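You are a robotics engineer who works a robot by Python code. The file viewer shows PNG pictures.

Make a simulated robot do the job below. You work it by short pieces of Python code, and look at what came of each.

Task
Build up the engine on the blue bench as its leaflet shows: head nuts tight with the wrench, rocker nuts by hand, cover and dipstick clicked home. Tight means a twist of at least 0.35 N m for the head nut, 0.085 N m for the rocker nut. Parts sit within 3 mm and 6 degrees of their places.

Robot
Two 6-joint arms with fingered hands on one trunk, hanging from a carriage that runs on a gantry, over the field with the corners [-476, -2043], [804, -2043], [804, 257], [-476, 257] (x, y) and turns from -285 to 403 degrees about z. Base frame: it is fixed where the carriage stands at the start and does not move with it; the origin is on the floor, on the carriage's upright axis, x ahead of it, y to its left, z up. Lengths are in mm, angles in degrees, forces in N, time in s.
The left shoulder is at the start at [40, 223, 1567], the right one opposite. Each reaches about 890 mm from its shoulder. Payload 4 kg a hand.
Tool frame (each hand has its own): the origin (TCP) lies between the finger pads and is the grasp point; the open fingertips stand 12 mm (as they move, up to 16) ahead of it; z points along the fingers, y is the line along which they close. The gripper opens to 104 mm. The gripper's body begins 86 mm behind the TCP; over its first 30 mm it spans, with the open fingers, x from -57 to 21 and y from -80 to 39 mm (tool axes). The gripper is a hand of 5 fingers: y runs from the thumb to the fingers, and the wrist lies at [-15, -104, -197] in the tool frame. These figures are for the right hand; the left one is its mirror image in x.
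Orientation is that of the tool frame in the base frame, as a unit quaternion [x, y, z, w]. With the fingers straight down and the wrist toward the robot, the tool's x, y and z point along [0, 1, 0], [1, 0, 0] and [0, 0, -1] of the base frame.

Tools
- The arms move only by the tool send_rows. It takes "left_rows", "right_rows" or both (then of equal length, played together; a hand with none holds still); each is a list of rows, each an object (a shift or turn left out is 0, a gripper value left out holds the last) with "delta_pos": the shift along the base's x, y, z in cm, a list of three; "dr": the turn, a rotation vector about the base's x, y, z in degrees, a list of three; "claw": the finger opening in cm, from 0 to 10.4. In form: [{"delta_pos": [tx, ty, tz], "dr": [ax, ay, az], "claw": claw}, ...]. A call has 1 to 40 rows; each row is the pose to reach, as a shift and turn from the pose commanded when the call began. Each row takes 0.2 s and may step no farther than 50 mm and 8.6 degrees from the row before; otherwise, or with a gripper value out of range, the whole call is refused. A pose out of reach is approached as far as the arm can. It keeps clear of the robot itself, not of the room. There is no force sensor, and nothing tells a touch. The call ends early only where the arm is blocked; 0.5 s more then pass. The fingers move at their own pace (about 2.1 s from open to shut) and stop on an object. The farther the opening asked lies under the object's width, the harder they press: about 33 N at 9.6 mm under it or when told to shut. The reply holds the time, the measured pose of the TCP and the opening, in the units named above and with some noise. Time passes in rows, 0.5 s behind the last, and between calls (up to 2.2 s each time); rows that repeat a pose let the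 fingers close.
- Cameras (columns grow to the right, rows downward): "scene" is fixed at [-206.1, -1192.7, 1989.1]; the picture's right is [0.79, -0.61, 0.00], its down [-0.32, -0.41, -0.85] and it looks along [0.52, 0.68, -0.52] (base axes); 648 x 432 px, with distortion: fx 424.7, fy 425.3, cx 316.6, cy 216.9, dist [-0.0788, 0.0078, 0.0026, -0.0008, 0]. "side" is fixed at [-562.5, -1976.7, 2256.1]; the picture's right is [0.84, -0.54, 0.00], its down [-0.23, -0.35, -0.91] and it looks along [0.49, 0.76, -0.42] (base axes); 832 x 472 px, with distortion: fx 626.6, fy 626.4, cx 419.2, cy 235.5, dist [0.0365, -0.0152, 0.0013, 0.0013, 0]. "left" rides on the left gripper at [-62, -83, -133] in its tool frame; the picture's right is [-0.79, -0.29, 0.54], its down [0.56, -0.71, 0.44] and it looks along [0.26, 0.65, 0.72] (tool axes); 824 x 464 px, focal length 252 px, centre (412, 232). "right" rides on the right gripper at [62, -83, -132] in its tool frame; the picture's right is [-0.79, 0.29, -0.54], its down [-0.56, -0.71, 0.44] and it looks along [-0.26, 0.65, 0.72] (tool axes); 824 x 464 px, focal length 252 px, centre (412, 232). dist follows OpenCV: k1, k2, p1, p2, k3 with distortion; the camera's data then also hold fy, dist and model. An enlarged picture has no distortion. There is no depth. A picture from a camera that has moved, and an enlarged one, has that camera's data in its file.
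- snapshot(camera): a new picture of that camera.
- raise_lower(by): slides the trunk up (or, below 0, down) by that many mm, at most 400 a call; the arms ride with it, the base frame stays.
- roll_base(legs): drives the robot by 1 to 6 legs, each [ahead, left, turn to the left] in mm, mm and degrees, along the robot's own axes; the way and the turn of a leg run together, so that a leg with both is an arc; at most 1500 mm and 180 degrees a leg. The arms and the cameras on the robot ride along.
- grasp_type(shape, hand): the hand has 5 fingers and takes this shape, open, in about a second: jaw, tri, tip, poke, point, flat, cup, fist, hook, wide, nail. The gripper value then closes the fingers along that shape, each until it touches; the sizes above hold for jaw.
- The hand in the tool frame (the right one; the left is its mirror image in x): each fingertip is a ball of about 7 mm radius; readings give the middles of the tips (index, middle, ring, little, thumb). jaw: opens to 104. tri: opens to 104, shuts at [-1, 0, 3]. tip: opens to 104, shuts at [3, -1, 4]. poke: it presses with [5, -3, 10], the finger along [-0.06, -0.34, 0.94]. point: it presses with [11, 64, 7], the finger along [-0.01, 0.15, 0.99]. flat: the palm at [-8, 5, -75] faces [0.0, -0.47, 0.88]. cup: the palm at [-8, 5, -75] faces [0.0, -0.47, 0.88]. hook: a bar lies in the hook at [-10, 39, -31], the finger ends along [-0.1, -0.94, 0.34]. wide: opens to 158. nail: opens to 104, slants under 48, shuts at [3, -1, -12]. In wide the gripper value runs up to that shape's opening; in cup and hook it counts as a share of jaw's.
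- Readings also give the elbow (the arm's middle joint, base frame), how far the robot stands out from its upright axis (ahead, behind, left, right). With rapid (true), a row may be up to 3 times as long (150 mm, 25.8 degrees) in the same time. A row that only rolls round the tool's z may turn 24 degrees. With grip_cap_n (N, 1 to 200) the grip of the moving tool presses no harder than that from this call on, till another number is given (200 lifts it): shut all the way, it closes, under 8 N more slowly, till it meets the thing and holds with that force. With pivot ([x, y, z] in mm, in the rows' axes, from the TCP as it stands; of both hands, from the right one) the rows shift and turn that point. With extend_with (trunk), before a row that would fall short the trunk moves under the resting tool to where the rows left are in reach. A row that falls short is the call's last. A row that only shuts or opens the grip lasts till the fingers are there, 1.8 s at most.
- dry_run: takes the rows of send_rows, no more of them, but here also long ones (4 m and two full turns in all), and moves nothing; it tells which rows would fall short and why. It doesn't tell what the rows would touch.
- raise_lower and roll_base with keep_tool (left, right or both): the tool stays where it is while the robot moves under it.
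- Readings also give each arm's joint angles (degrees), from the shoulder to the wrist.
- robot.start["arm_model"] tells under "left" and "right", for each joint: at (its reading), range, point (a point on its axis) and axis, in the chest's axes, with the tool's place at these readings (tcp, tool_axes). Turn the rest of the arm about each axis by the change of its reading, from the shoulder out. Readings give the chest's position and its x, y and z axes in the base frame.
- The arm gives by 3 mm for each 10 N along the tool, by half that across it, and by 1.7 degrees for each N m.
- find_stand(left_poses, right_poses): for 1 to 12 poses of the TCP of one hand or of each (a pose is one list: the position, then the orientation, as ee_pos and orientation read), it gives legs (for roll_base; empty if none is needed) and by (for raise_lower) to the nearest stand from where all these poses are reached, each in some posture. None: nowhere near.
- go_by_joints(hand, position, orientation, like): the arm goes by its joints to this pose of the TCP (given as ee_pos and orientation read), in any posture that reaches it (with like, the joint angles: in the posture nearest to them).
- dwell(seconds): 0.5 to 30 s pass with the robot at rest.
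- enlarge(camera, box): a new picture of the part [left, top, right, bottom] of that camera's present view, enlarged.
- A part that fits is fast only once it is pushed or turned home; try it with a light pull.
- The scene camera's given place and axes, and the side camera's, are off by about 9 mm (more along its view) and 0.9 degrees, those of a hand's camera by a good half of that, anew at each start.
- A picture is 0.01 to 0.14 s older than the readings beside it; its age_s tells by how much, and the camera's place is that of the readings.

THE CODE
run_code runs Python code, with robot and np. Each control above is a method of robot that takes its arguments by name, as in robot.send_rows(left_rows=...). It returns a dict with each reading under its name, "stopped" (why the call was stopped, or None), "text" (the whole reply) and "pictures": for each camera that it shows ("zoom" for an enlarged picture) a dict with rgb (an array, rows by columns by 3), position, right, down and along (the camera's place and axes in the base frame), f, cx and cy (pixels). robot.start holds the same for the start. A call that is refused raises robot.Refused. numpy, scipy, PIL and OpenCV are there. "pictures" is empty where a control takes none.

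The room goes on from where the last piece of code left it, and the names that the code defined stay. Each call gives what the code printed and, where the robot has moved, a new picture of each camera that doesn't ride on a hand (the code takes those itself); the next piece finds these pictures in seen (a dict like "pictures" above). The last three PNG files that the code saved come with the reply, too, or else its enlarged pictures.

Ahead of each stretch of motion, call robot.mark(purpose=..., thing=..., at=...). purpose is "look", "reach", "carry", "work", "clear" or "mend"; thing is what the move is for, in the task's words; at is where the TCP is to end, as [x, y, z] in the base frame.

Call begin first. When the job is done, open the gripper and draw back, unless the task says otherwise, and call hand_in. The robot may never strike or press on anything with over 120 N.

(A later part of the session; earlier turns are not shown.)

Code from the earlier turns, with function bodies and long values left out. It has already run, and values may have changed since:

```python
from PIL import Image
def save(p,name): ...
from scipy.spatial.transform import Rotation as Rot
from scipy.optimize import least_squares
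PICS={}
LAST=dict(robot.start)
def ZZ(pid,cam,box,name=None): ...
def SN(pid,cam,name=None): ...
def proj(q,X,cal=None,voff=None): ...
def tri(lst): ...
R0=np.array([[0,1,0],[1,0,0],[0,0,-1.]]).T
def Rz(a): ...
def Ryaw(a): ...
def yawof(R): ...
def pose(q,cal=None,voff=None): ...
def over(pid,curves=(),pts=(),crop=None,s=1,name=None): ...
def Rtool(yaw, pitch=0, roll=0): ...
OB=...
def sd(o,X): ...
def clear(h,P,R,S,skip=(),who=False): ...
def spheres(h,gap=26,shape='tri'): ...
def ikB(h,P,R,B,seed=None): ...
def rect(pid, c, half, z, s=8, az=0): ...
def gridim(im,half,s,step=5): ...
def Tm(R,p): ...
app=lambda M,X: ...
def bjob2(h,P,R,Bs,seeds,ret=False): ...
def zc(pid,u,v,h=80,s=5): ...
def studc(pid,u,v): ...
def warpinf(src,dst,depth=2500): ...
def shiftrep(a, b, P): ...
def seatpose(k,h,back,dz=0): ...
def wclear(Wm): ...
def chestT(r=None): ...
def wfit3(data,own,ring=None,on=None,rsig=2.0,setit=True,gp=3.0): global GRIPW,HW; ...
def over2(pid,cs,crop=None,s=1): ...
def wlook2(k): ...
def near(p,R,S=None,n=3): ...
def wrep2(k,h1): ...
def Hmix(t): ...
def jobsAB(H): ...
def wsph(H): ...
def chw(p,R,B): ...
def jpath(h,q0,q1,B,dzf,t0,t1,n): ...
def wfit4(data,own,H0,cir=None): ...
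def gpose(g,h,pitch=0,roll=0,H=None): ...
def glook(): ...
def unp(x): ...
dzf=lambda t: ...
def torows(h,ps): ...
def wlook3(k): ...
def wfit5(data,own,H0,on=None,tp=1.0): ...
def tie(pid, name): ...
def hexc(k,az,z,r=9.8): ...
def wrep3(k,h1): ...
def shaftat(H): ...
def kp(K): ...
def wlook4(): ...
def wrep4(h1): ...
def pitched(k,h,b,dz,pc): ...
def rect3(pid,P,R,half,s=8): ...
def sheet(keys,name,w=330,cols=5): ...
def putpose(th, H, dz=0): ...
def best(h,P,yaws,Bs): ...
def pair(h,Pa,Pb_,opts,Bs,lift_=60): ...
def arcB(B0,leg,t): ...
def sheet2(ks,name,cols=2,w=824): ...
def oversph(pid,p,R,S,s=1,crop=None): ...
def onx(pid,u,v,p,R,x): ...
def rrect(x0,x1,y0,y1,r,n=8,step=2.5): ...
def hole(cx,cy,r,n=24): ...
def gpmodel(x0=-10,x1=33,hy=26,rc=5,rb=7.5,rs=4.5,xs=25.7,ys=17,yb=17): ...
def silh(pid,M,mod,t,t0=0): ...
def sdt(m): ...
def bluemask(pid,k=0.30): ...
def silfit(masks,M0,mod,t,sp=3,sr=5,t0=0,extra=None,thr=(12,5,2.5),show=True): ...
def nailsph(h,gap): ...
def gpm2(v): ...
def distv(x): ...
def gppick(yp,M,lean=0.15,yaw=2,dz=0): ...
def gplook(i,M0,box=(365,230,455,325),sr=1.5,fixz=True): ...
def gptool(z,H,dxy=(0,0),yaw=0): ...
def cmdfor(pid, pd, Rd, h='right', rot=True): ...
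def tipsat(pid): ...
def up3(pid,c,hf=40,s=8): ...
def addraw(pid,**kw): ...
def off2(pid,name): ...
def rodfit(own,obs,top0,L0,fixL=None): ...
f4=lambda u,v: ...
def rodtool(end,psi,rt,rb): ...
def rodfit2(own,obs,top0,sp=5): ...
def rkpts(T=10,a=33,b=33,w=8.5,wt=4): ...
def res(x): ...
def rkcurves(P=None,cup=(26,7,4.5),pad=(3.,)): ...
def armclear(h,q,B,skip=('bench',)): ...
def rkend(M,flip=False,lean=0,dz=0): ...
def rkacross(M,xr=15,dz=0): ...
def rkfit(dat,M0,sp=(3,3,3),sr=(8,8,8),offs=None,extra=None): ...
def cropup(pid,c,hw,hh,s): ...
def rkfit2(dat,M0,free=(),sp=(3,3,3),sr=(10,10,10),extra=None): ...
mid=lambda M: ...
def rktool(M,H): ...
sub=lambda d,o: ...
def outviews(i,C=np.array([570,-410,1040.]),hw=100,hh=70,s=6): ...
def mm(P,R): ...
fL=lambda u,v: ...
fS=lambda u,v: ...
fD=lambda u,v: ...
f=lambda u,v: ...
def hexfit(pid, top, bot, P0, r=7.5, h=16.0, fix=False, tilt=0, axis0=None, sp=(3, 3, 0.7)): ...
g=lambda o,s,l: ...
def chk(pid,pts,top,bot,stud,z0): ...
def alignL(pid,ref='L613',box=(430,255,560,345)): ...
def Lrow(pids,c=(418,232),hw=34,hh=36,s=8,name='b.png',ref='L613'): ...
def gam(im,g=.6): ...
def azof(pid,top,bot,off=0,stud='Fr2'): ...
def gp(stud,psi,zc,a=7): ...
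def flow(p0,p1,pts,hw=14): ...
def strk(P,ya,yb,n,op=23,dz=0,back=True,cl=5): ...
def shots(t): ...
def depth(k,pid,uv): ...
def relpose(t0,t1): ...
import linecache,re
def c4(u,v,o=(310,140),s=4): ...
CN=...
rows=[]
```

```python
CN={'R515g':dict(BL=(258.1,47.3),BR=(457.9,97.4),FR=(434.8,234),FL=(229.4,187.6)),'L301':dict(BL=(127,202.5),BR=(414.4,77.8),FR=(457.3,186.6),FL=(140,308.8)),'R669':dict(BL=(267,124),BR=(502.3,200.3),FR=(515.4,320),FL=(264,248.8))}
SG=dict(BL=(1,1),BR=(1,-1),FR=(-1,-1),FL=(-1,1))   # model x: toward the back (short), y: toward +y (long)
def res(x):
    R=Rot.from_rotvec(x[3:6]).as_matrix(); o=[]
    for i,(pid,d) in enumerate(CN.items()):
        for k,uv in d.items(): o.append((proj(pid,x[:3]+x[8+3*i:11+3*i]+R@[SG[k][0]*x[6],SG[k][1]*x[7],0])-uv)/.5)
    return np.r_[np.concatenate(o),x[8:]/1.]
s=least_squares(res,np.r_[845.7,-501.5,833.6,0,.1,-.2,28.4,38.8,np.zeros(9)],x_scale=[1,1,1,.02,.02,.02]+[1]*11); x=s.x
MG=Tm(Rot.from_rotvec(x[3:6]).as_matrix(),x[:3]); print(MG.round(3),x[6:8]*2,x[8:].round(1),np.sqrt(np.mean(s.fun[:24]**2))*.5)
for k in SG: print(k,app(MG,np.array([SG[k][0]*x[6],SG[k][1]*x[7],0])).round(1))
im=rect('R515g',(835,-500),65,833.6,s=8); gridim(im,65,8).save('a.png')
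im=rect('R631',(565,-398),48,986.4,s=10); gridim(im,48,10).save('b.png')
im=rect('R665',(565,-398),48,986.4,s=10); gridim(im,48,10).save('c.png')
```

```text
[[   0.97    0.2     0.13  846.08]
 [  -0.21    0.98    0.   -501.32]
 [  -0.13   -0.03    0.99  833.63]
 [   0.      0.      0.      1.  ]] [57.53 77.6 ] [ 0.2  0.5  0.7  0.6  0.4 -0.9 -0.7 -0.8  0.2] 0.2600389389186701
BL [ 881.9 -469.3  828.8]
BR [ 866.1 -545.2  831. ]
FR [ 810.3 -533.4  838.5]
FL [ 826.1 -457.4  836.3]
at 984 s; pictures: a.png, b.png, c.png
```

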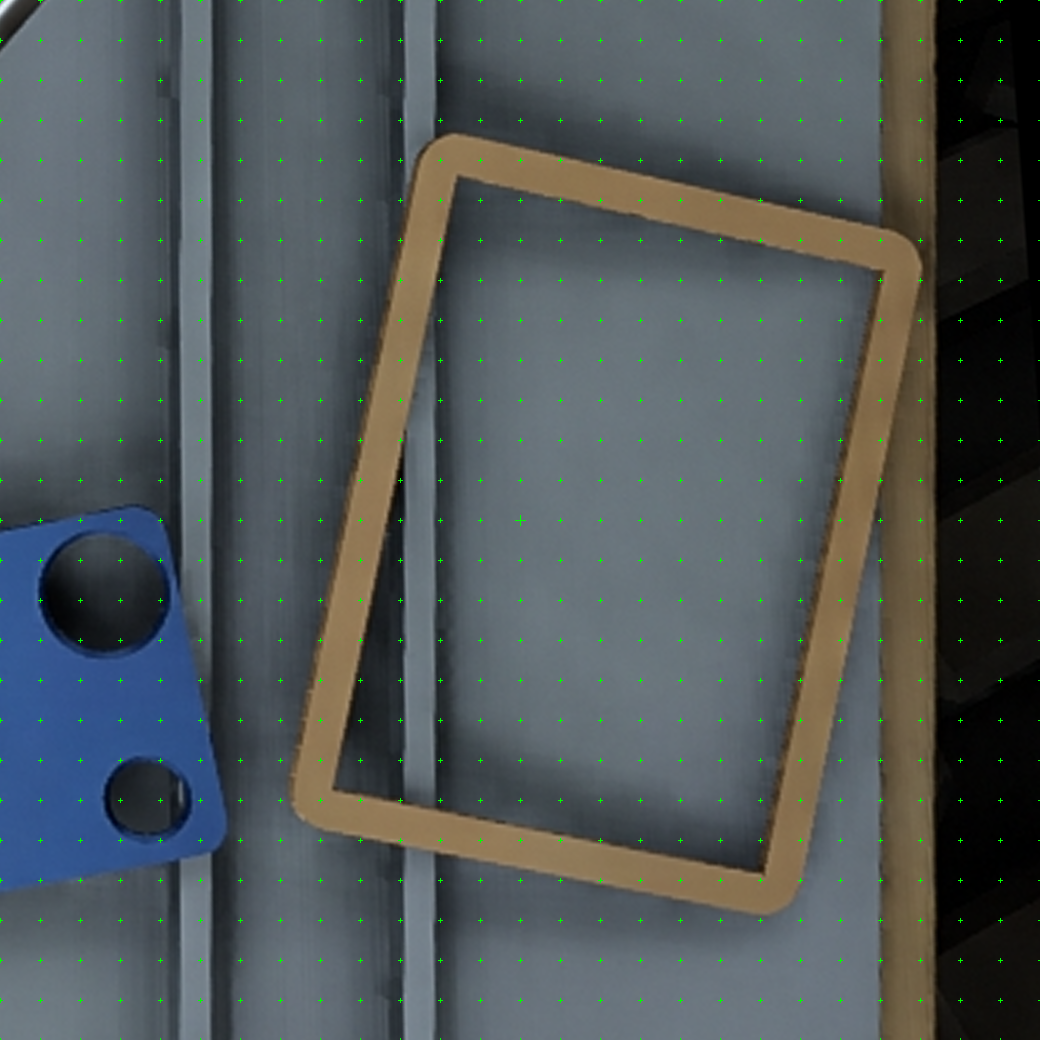

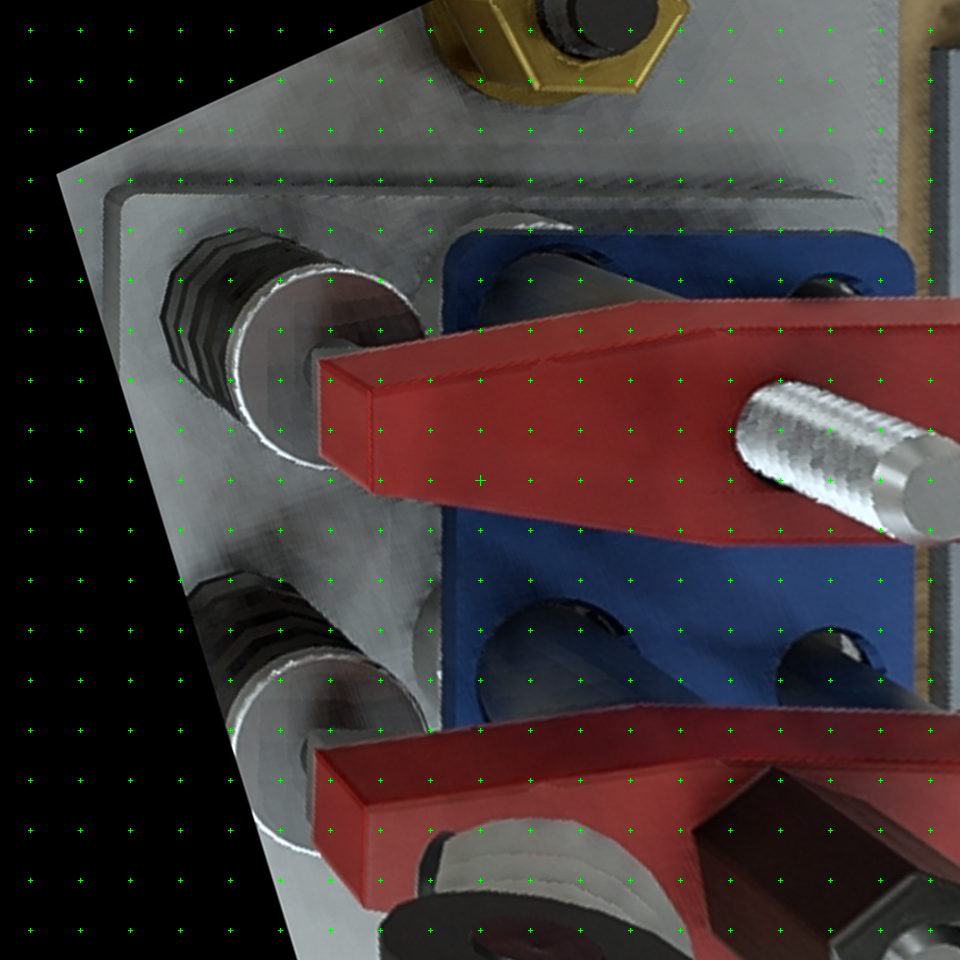

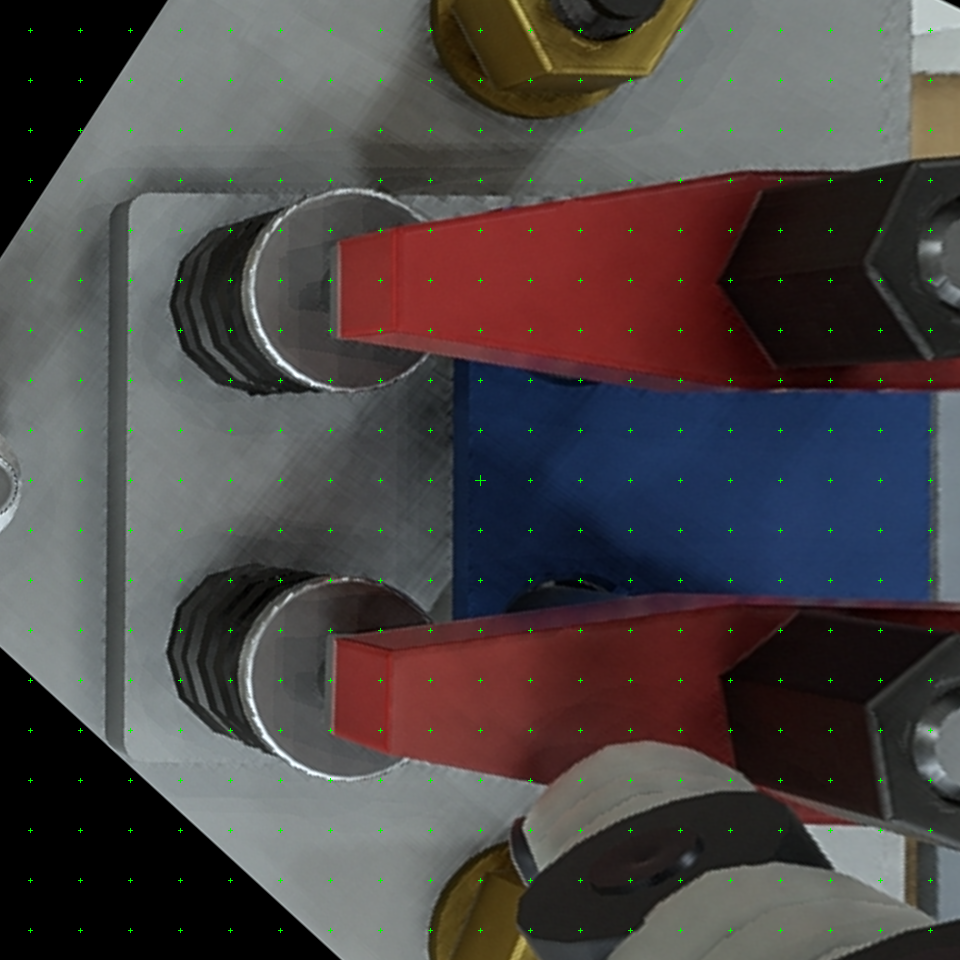

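```python
print(OB)
print(R0)
print(CN)
print(MG)
SN('S700','scene','a.png'); SN('D700','side','b.png'); SN('R700','right','c.png')
print(robot.start['arm_model']['right'])
```

```text
{'bench': ('b', (640, -350, 799.0), (235, 450, 26), 0), 'engine': ('b', (549, -398, 903), (64, 64, 77.4), 0), 'crank': ('c', (455, -397, 855), (490, -397, 855), 20), 'tube': ('c', (515, -483, 830), (515, -483, 912), 10), 'sA': ('c', (502, -349.8, 930), (502, -349.8, 991), 5), 'sB': ('c', (573.6, -349.8, 930), (573.6, -349.8, 991), 5), 'sC': ('c', (573.7, -445.2, 930), (573.7, -445.2, 991), 5), 'sD': ('c', (502, -445.2, 930), (502, -445.2, 991), 5), 'holder': ('b', (467.3, -174, 836), (19.7, 77.5, 11.3), 0), 'cover': ('b', (661.2, -548.4, 854), (41.3, 32, 33.6), 12.3), 'leaflet': ('l', (686, -324, 90, 823, 1090)), 'leaflet2': ('l', (695, -1300, -822, 823, 1086)), 'truck': ('b', (1480, -1000, 760), (487, 610, 285), 0), 'handle': ('c', (955, -430, 950), (950, -560, 955), 12), 'post': ('c', (990, -350, 800), (990, -350, 2000), 25), 'block': ('b', (np.float64(565.0136758416897), np.float64(-398.0029743785203), np.float64(983.4)), (38, 29, 3), 0), 'v1': ('c', (np.float64(539.9136758416897), np.float64(-381.0029743785203), np.float64(985.4)), (np.float64(539.9136758416897), np.float64(-381.0029743785203), np.float64(1005.4)), 9.5), 'pd1': ('c', (np.float64(567.6136758416898), np.float64(-381.0029743785203), np.float64(985.4)), (np.float64(567.6136758416898), np.float64(-381.0029743785203), np.float64(1014.4)), 7), 'rs1': ('c', (np.float64(567.6136758416898), np.float64(-381.0029743785203), np.float64(1010.4)), (np.float64(567.6136758416898), np.float64(-381.0029743785203), np.float64(1040.4)), 4), 'v2': ('c', (np.float64(539.9136758416897), np.float64(-415.0029743785203), np.float64(985.4)), (np.float64(539.9136758416897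), np.float64(-415.0029743785203), np.float64(1005.4)), 9.5), 'pd2': ('c', (np.float64(567.6136758416898), np.float64(-415.0029743785203), np.float64(985.4)), (np.float64(567.6136758416898), np.float64(-415.0029743785203), np.float64(1014.4)), 7), 'rs2': ('c', (np.float64(567.6136758416898), np.float64(-415.0029743785203), np.float64(1010.4)), (np.float64(567.6136758416898), np.float64(-415.0029743785203), np.float64(1040.4)), 4), 'plug': ('c', (np.float64(504.01367584168975), np.float64(-398.0029743785203), np.float64(985.4)), (np.float64(504.01367584168975), np.float64(-398.0029743785203), np.float64(1020.4)), 6), 'plughex': ('c', (np.float64(504.01367584168975), np.float64(-398.0029743785203), np.float64(978.4)), (np.float64(504.01367584168975), np.float64(-398.0029743785203), np.float64(979.4)), 11), 'B1': ('c', (544, -212, 828), (544, -212, 835), 7), 'nD': ('c', (np.float64(501.01367584168975), np.float64(-446.0029743785203), np.float64(980.4)), (np.float64(501.01367584168975), np.float64(-446.0029743785203), np.float64(985.4)), 10.5), 'nC': ('c', (np.float64(573.0136758416897), np.float64(-446.0029743785203), np.float64(980.4)), (np.float64(573.0136758416897), np.float64(-446.0029743785203), np.float64(985.4)), 10.5), 'nA': ('c', (np.float64(501.01367584168975), np.float64(-350.0029743785203), np.float64(980.4)), (np.float64(501.01367584168975), np.float64(-350.0029743785203), np.float64(985.4)), 10.5), 'knob': ('c', (660.7, -548.5, 880), (660.7, -548.5, 896), 13.5), 'gplate': ('b', (579.8, -397.8, 994), (22, 26, 1.5), 0), 'rod2': ('c', (594, -415, 990), (594, -415.5, 1012.5), 4), 'rod1': ('c', (594, -381, 990), (594, -381.5, 1012.5), 4), 'rk2': ('b', (567.8, -414.6, 1024.5), (33, 8.5, 5.2), 0), 'rk1': ('b', (567.8, -380.7, 1024.5), (33, 8.5, 5.2), 0), 'rn2': ('c',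 (567.8, -414.6, 1030), (567.8, -414.6, 1038), 8.1), 'rn1': ('c', (567.8, -380.7, 1030), (567.8, -380.7, 1038), 8.1)}
[[ 0.  1.  0.]
 [ 1.  0.  0.]
 [ 0.  0. -1.]]
{'R515g': {'BL': (258.1, 47.3), 'BR': (457.9, 97.4), 'FR': (434.8, 234), 'FL': (229.4, 187.6)}, 'L301': {'BL': (127, 202.5), 'BR': (414.4, 77.8), 'FR': (457.3, 186.6), 'FL': (140, 308.8)}, 'R669': {'BL': (267, 124), 'BR': (502.3, 200.3), 'FR': (515.4, 320), 'FL': (264, 248.8)}}
[[   0.97    0.2     0.13  846.08]
 [  -0.21    0.98    0.   -501.32]
 [  -0.13   -0.03    0.99  833.63]
 [   0.      0.      0.      1.  ]]
{'at': [-37.5, 74.35, 0.0, 135.04, 19.35, -50.96, 61.32], 'range': [[-66.0, 170.0], [-23.0, 147.0], [0.0, 0.0], [2.0, 144.0], [-164.0, 164.0], [-115.0, 115.0], [-172.0, 172.0]], 'point': [[40.0, -152.3, 0.0], [40.0, -223.0, 0.0], [23.0, -322.4, -22.1], [7.5, -554.4, -92.1], [87.9, -507.6, -137.2], [273.9, -394.5, -162.7], [307.0, -394.5, -206.6]], 'axis': [[0.0, -1.0, 0.0], [-0.7934, 0.0, 0.6087], [0.0, 0.0, 0.0], [0.5861, -0.2697, 0.764], [0.6768, 0.6814, -0.2787], [0.7006, -0.48, 0.5279], [0.6018, 0.0, -0.7986]], 'slides': [False, False, False, False, False, False, False], 'tcp': [378.3, -379.5, -360.0], 'tool_axes': [[0.0, 1.0, 0.0], [1.0, 0.0, 0.0], [0.0, 0.0, -1.0]]}
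at 984 s; pictures: a.png, b.png, c.png
```

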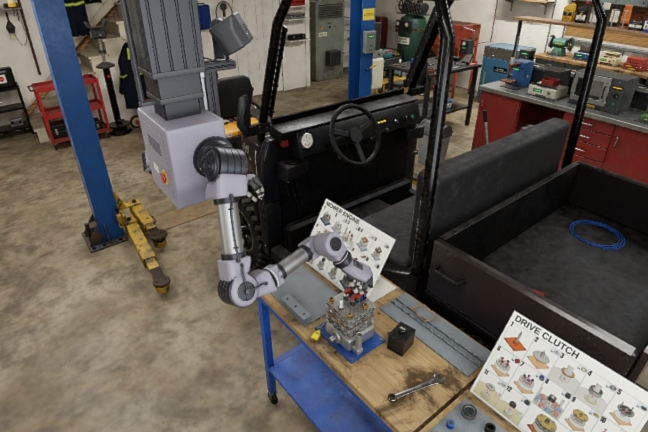

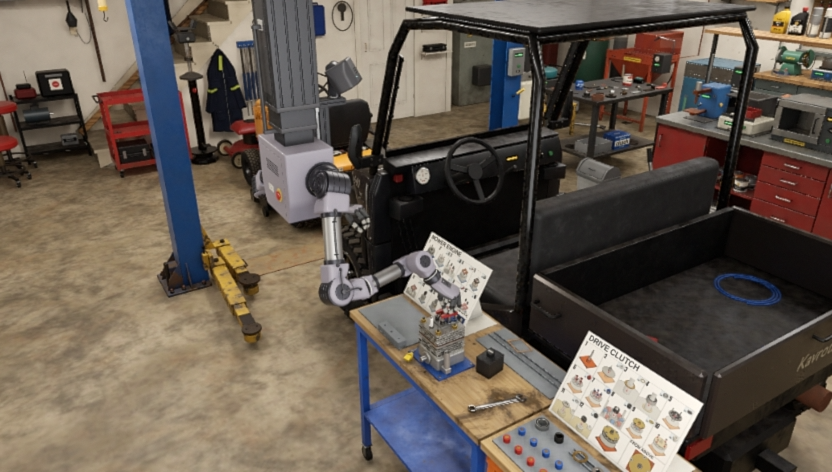

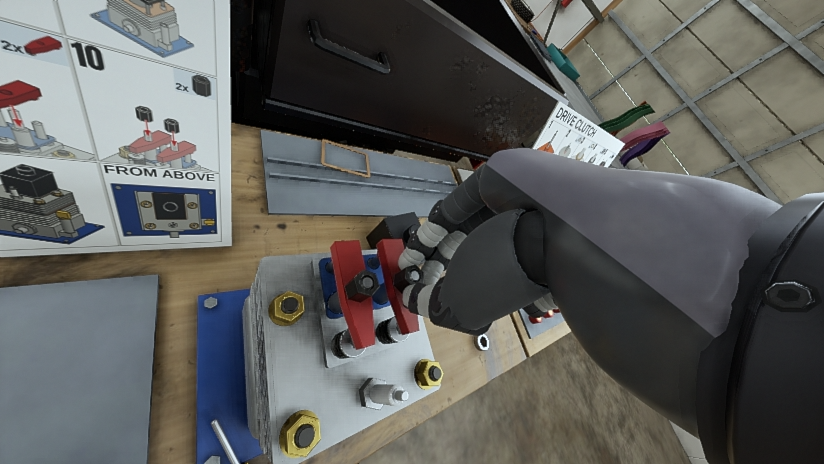

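```python
ZZ('R700g','right',[280,110,420,190],'a.png')
ZZ('R700l','right',[0,130,240,265],'b.png')
save(PICS['L276'],'c.png')
```

```text
at 984 s; pictures: a.png, b.png, c.png
```

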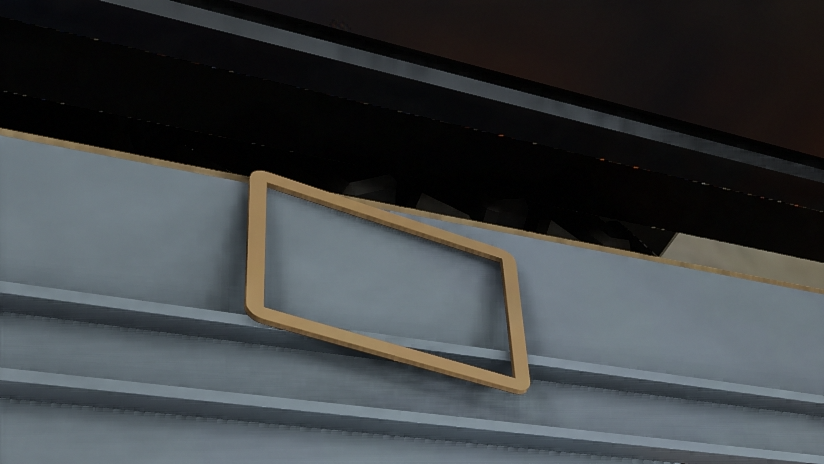

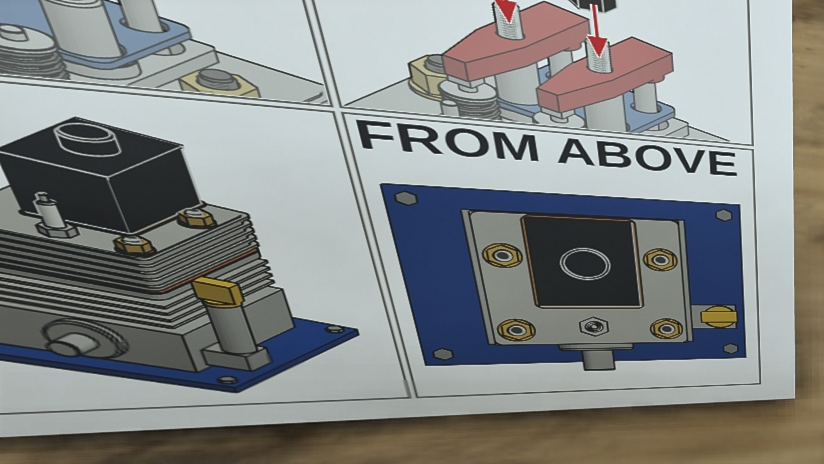

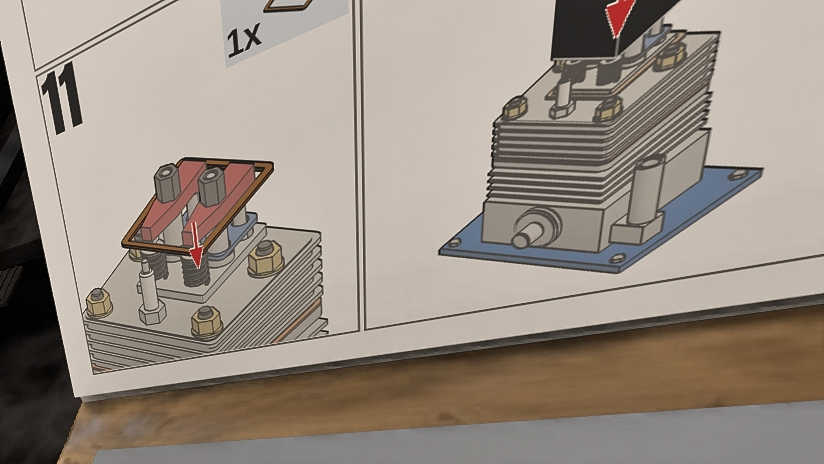

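```python
sheet2(['L285','L536','R523f','R655','R656y','R657y'],'a.png')
sheet2(['R532a','R532b','R532c','L286','L302','R656d'],'b.png')
```

```text
at 984 s; pictures: a.png, b.png
```

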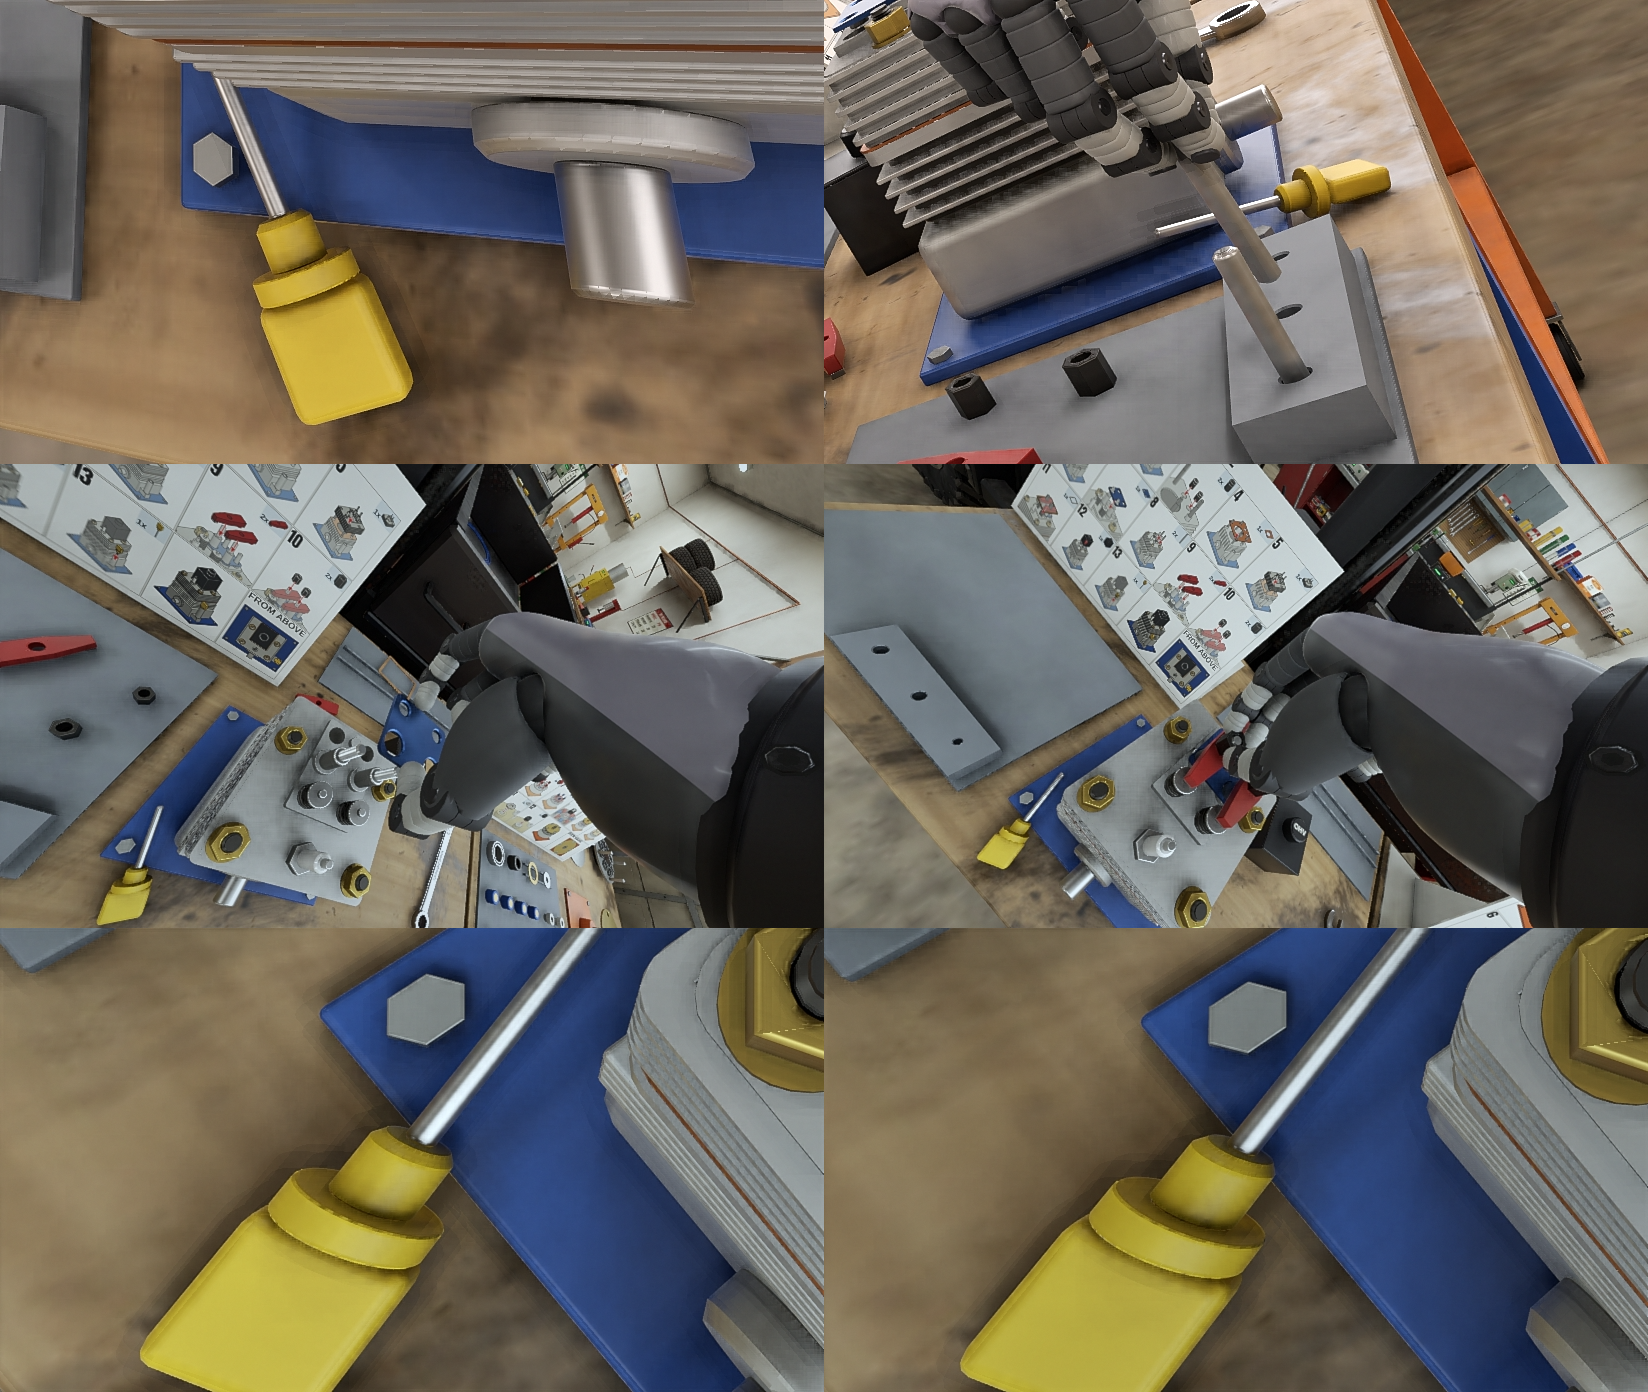

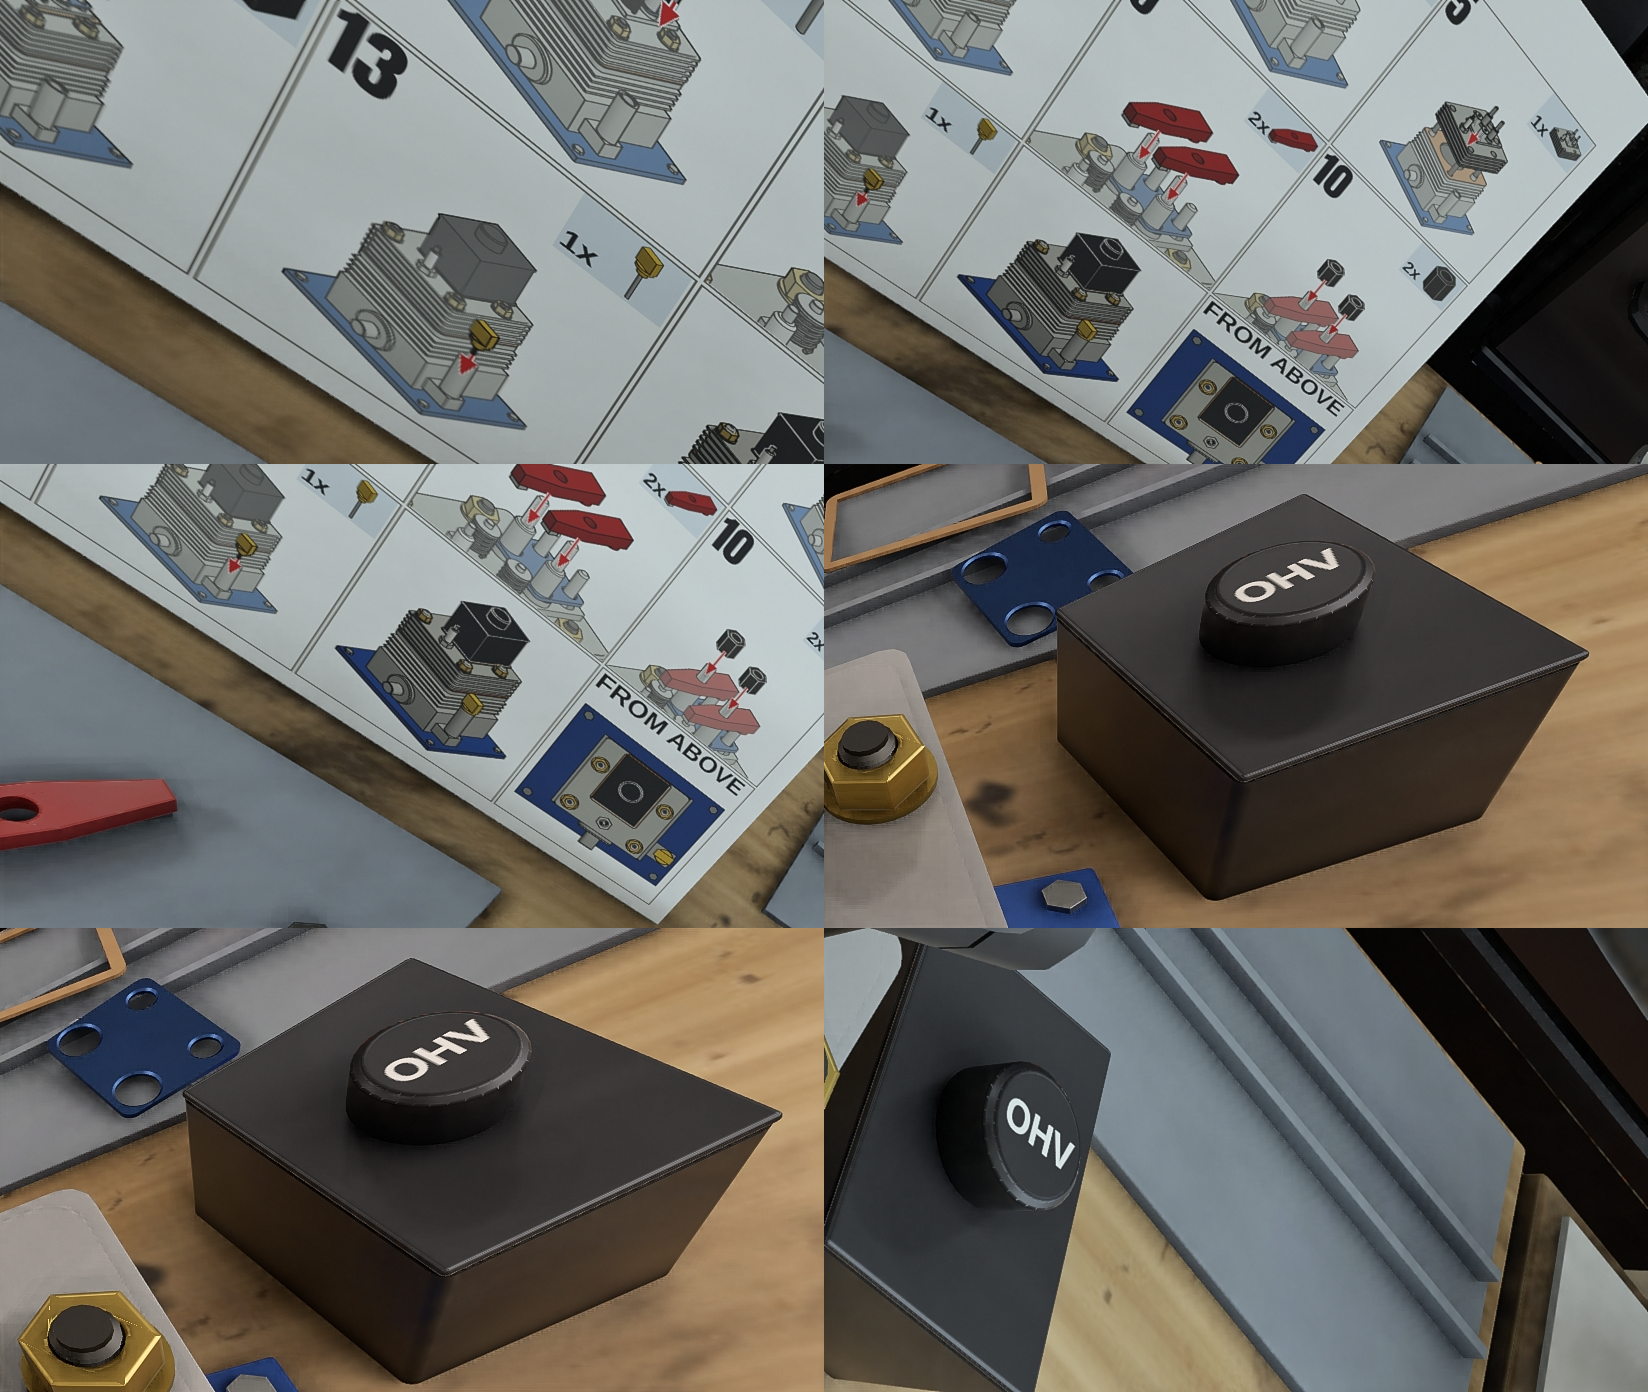

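```python
OB.pop('B1',None)
OB['block']=('b',(567.3,-397.8,983.4),(38,28.3,3),0)
Rg=MG[:3,:3]; pg=MG[:3,3]
Rrel=Ryaw(-90+3.7); prel=np.array([-16.5,0,2.6])
Rs=Rg@Rrel; Ps=pg+Rg@prel
Rd=Rz(90)@Rrel; Pd=np.array([567.3,-397.8,982.2])+Rz(90)@prel
print(Ps,yawof(Rs),Pd,yawof(Rd))
for nm,t in (('thumb',[0,-51,2.4]),('index',[9.9,50.5,3.2]),('middle',[-9.7,51,3.6])):
    print(nm,Ps+Rs@t,Rg.T@(Ps+Rs@t-pg),Pd+Rd@t)
S90=spheres('right',90,'tri')
print(clear('right',Ps,Rs,S90,skip=('bench',),who=True),clear('right',Pd,Rd,S90,skip=('engine',),who=True))
X=Pd+S90[:,:3]@Rd.T
for k,o in OB.items():
    d=(sd(o,X)-S90[:,3]).min()
    if d<12: print(k,round(d,1))
print(LAST['right_joint angles'],LAST['left_joint angles'])
```

```text
[ 830.43 -497.92  838.35] -98.10749907225318 [ 567.3 -414.3  984.8] 3.699999999999993
thumb [ 837.3  -447.44  834.98] [-19.79  50.89   0.2 ] [ 516.41 -417.59  982.4 ]
index [ 832.59 -549.32  834.85] [ -3.36 -49.76  -0.6 ] [ 617.06 -401.16  981.6 ]
middle [ 813.24 -547.02  837.05] [-22.89 -51.52  -1.  ] [ 618.82 -420.69  981.2 ]
(np.float64(2.3), 'handle') (np.float64(3.7), 'plughex')
engine -7.1
block 5.9
v2 7.7
plug 5.7
plughex 3.7
rk2 3.8
rk1 7.3
rn2 11.3
[-18.8, 25.5, 0.0, 116.2, -3.8, -70.8, 51.8] [-14.7, 49.7, 0.0, 97.9, 130.3, -55.4, -90.9]
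at 984 s; pictures: none, as the robot has not moved
```

```python
ZZ('R700h','right',[250,0,450,113],'a.png')
a=np.array([955,-430,950.]);b=np.array([950,-560,955.])
ims=[]
for pid in ['R700h','R523f','R655']:
    ims.append(np.array(over(pid,[np.linspace(a,b,200)],[a,b])))
Image.fromarray(np.vstack(ims)).save('b.png')
for pid in ['R700h','R523f','R655','R515g']: print(pid,pose(PICS[pid])[0])
c=[(k,pose(q)[0].round(0)) for k,q in PICS.items() if q['cam'] in('right','left') and q['f']<300 and pose(q)[0][0]>640]
print(c)
```

```text
R700h [ 540.28 -316.28 1173.1 ]
R523f [ 498.75 -310.86 1190.83]
R655 [ 468.31 -356.82 1174.7 ]
R515g [ 714.14 -462.57 1265.42]
[('R402', array([ 642., -646.,  982.])), ('R443', array([ 778., -624.,  962.])), ('R455', array([ 703., -441., 1109.])), ('R515', array([ 714., -463., 1265.])), ('R518f', array([ 816., -424.,  976.])), ('R561f', array([ 729., -291., 1005.]))]
at 984 s; pictures: a.png, b.png
```

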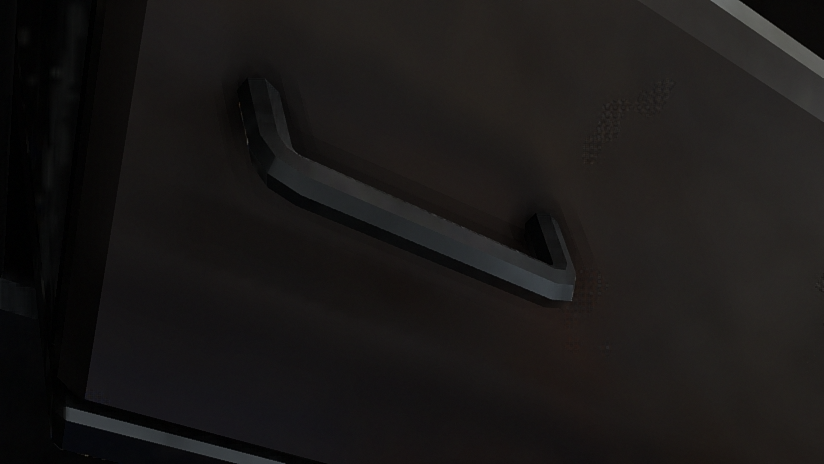

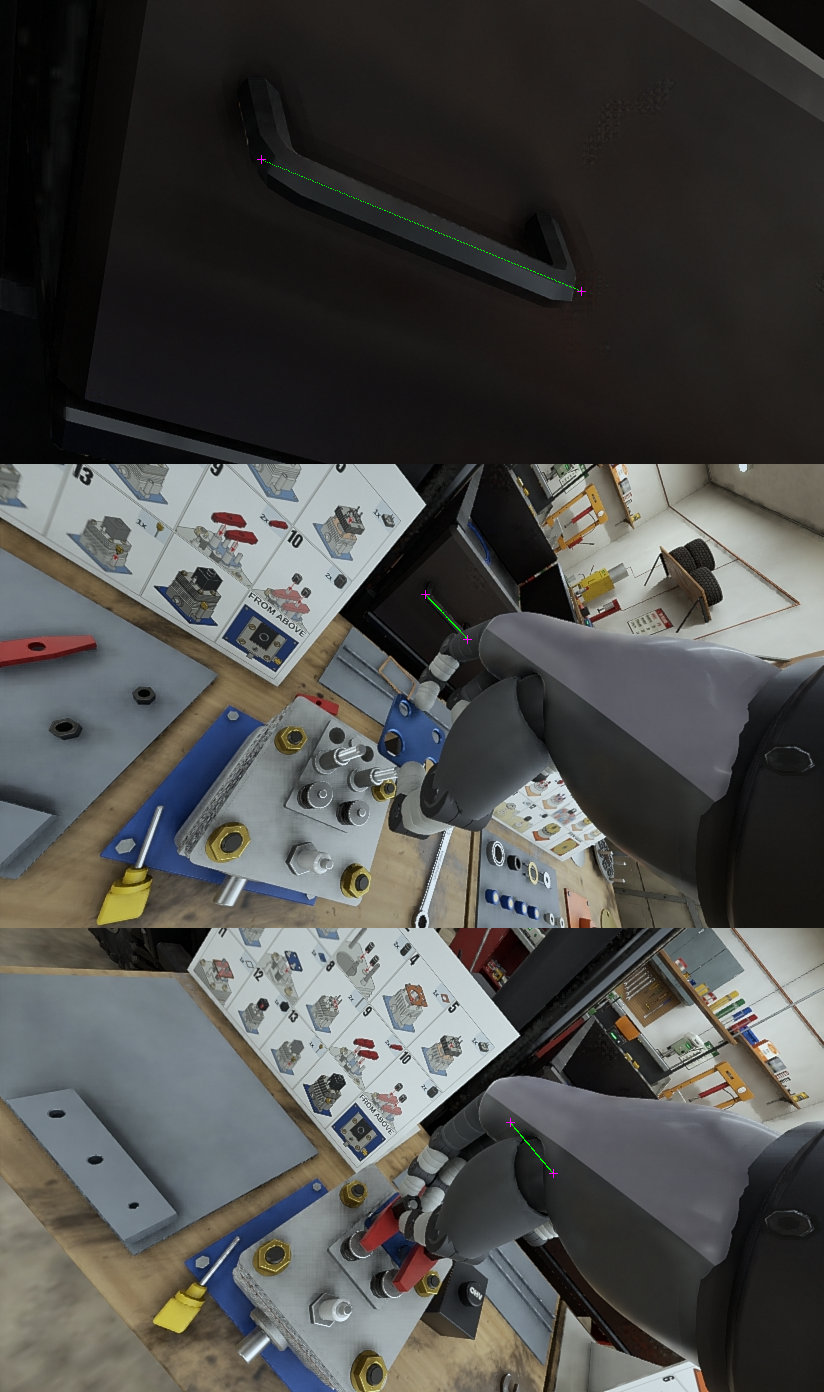

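```python
ims=[]
for pid in ['R402','R443','R455','R515','R518f','R561f']:
    ims.append(gam(np.array(over(pid,[np.linspace(a,b,40)],[a,b])),0.6) if True else None)
Image.fromarray(np.vstack([np.hstack(ims[i:i+2]) for i in (0,2,4)])).save('a.png')
```

```text
at 984 s; pictures: a.png
```

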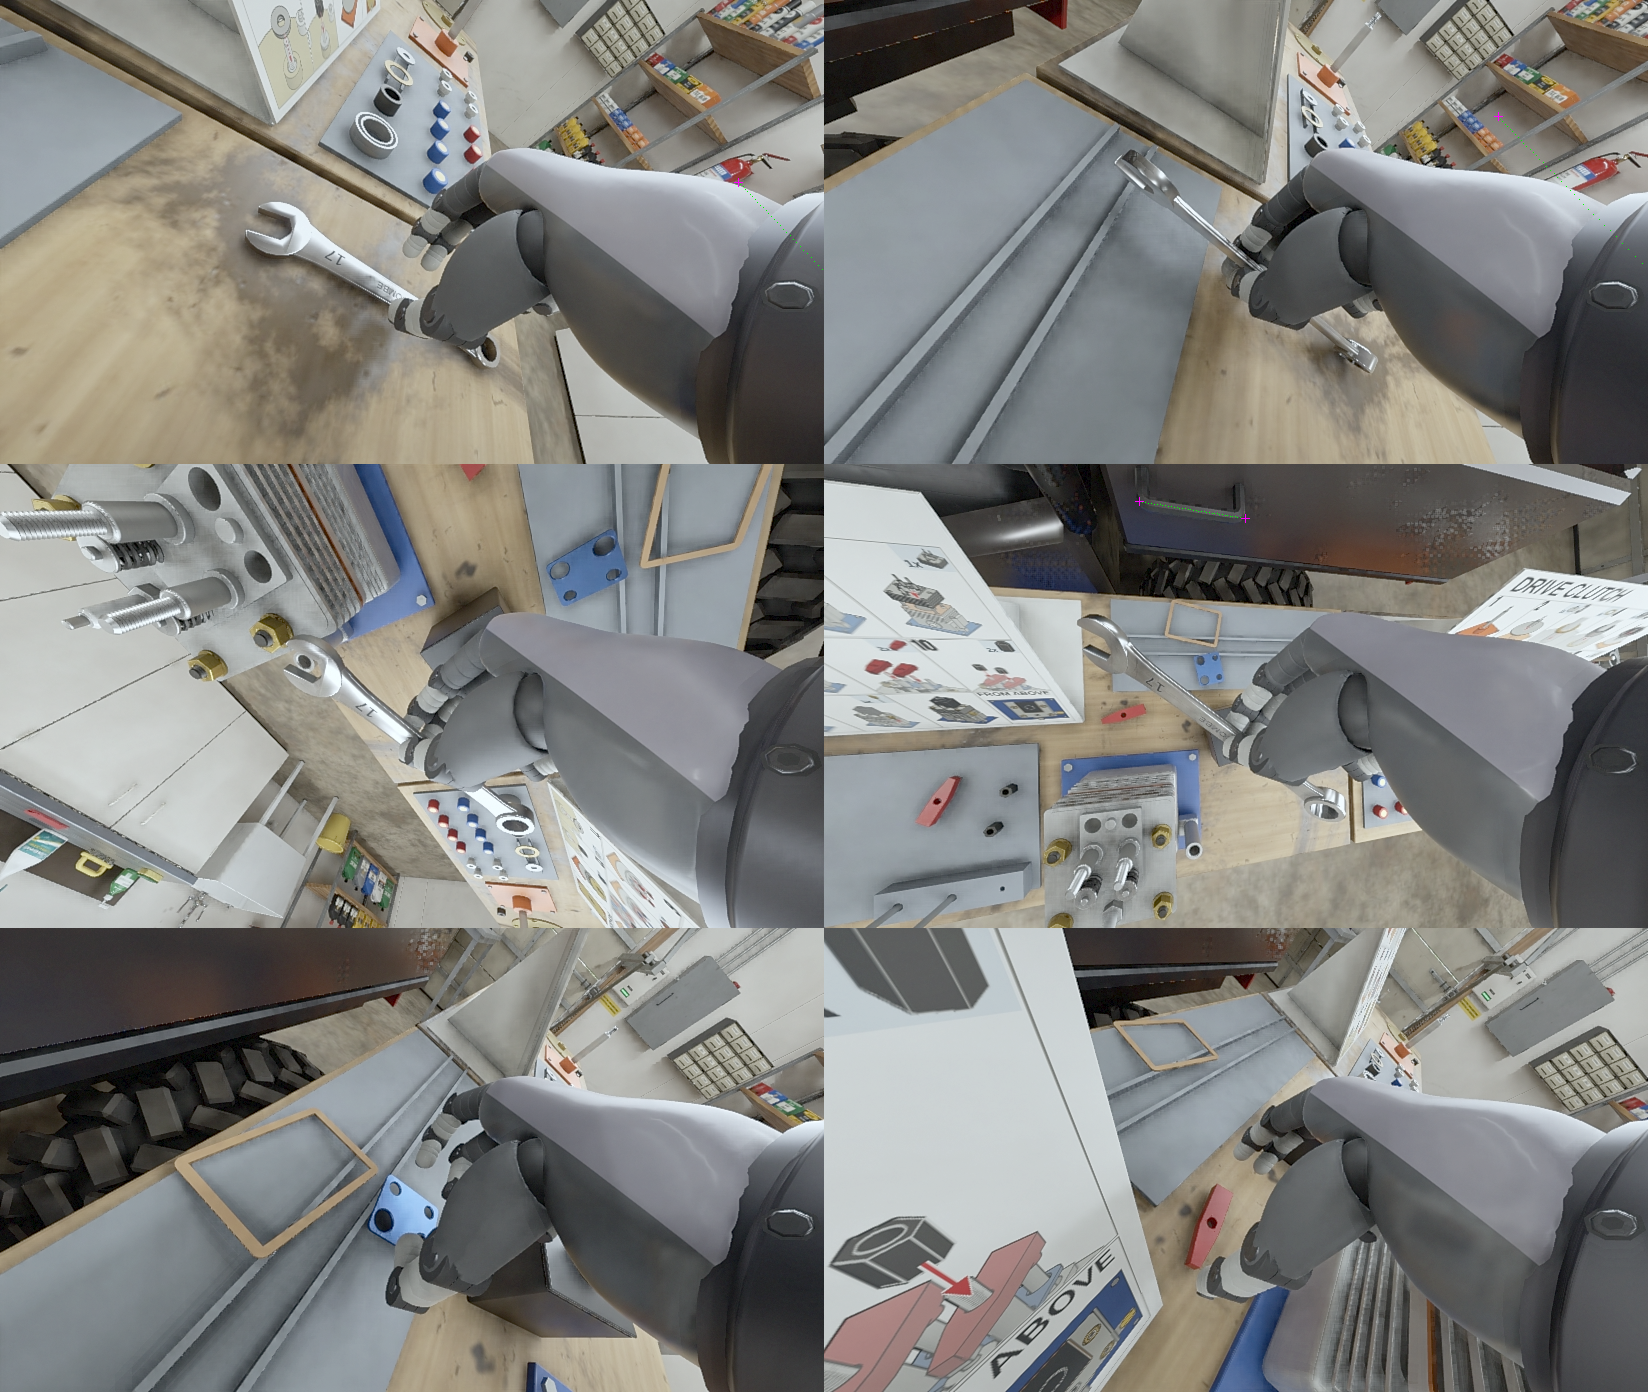

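```python
OB['handle']=('c',(955,-430,950),(950,-560,955),9)
tl=Rot.from_matrix(Rg@Rz(-yawof(Rg@R0))).as_rotvec(); print(np.degrees(tl),yawof(Rg@R0))
Rs=Rtool(-98.1,0,0)
ax_x=Rs[:,0]; ax_y=Rs[:,1]
n=Rg[:,2]; print('plane slopes along tool x,y',np.degrees(np.arctan(-n@ax_x/n[2])),np.degrees(np.arctan(-n@ax_y/n[2])))
# roll about tool y by 4 deg (index side lower), pitch 1 deg (fingers higher than thumb)
best=None
for sy in(1,-1):
  for sx in (1,-1):
    R_=Rs@Rot.from_euler('y',4*sy,degrees=True).as_matrix()@Rot.from_euler('x',1.0*sx,degrees=True).as_matrix()
    d=R_[:,2]@-n
    if best is None or d>best[0]: best=(d,R_,sy,sx)
Rs=best[1]; print(best[2:],np.degrees(np.arccos(best[0])))
Ps=np.array([830.6,-497.9,838.3])
TIP={'thumb':[0,-51,2.4],'index':[9.9,50.5,3.2],'middle':[-9.7,51,3.6]}
for nm,t in TIP.items(): print(nm,Ps+Rs@t,Rg.T@(Ps+Rs@t-pg))
print('cam',Ps+Rs@[62,-83,-133],clear('right',Ps,Rs,S90,skip=('bench',),who=True))
rng=np.random.default_rng(1); lo=np.array([100,-700,-50,1330.]);hi=np.array([480,50,50,1620.]); Bs=lo+(hi-lo)*rng.random((6000,4))
seeds=[[0,20,0,80,0,-55,90],[0,20,0,80,0,-55,0],[0,20,0,80,70,-55,60],[0,20,0,80,-70,-55,120]]
jobs=[(Ps,Rs),(Ps+[0,0,100],Rs),(Pd,Rd),(Pd+[0,0,100],Rd)]
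w=np.full(len(Bs),99.)
for P,R in jobs:
    m=bjob2('right',P,R,Bs,seeds); w=np.minimum(w,m); k=w>0; Bs,w=Bs[k],w[k]; print(len(Bs))
i=np.argsort(-w)
for B,x in zip(Bs[i][:25],w[i]):
    m,q=ikB('right',Ps,Rs,B); m2,q2=ikB('right',Pd,Rd,B)
    print(B.round(0),round(x,1),q,armclear('right',q,B) if q is not None else None,q2)
Bfe,wfe=Bs[i],w[i]
```

```text
[-0.02  7.65  0.11] -11.986382359062842
plane slopes along tool x,y -7.575017813211379 1.1104517183412148
(-1, -1) 3.5758364036943004
thumb [ 837.55 -447.43  835.02] [-19.55  50.96   0.27]
index [ 833.09 -549.31  835.3 ] [ -2.93 -49.66  -0.09]
middle [ 813.64 -547.06  836.27] [-22.39 -51.45  -1.72]
cam [ 912.94 -423.45  965.19] (np.float64(9.4), 'leaflet')
1106
617
40
0
at 984 s; pictures: none, as the robot has not moved
```

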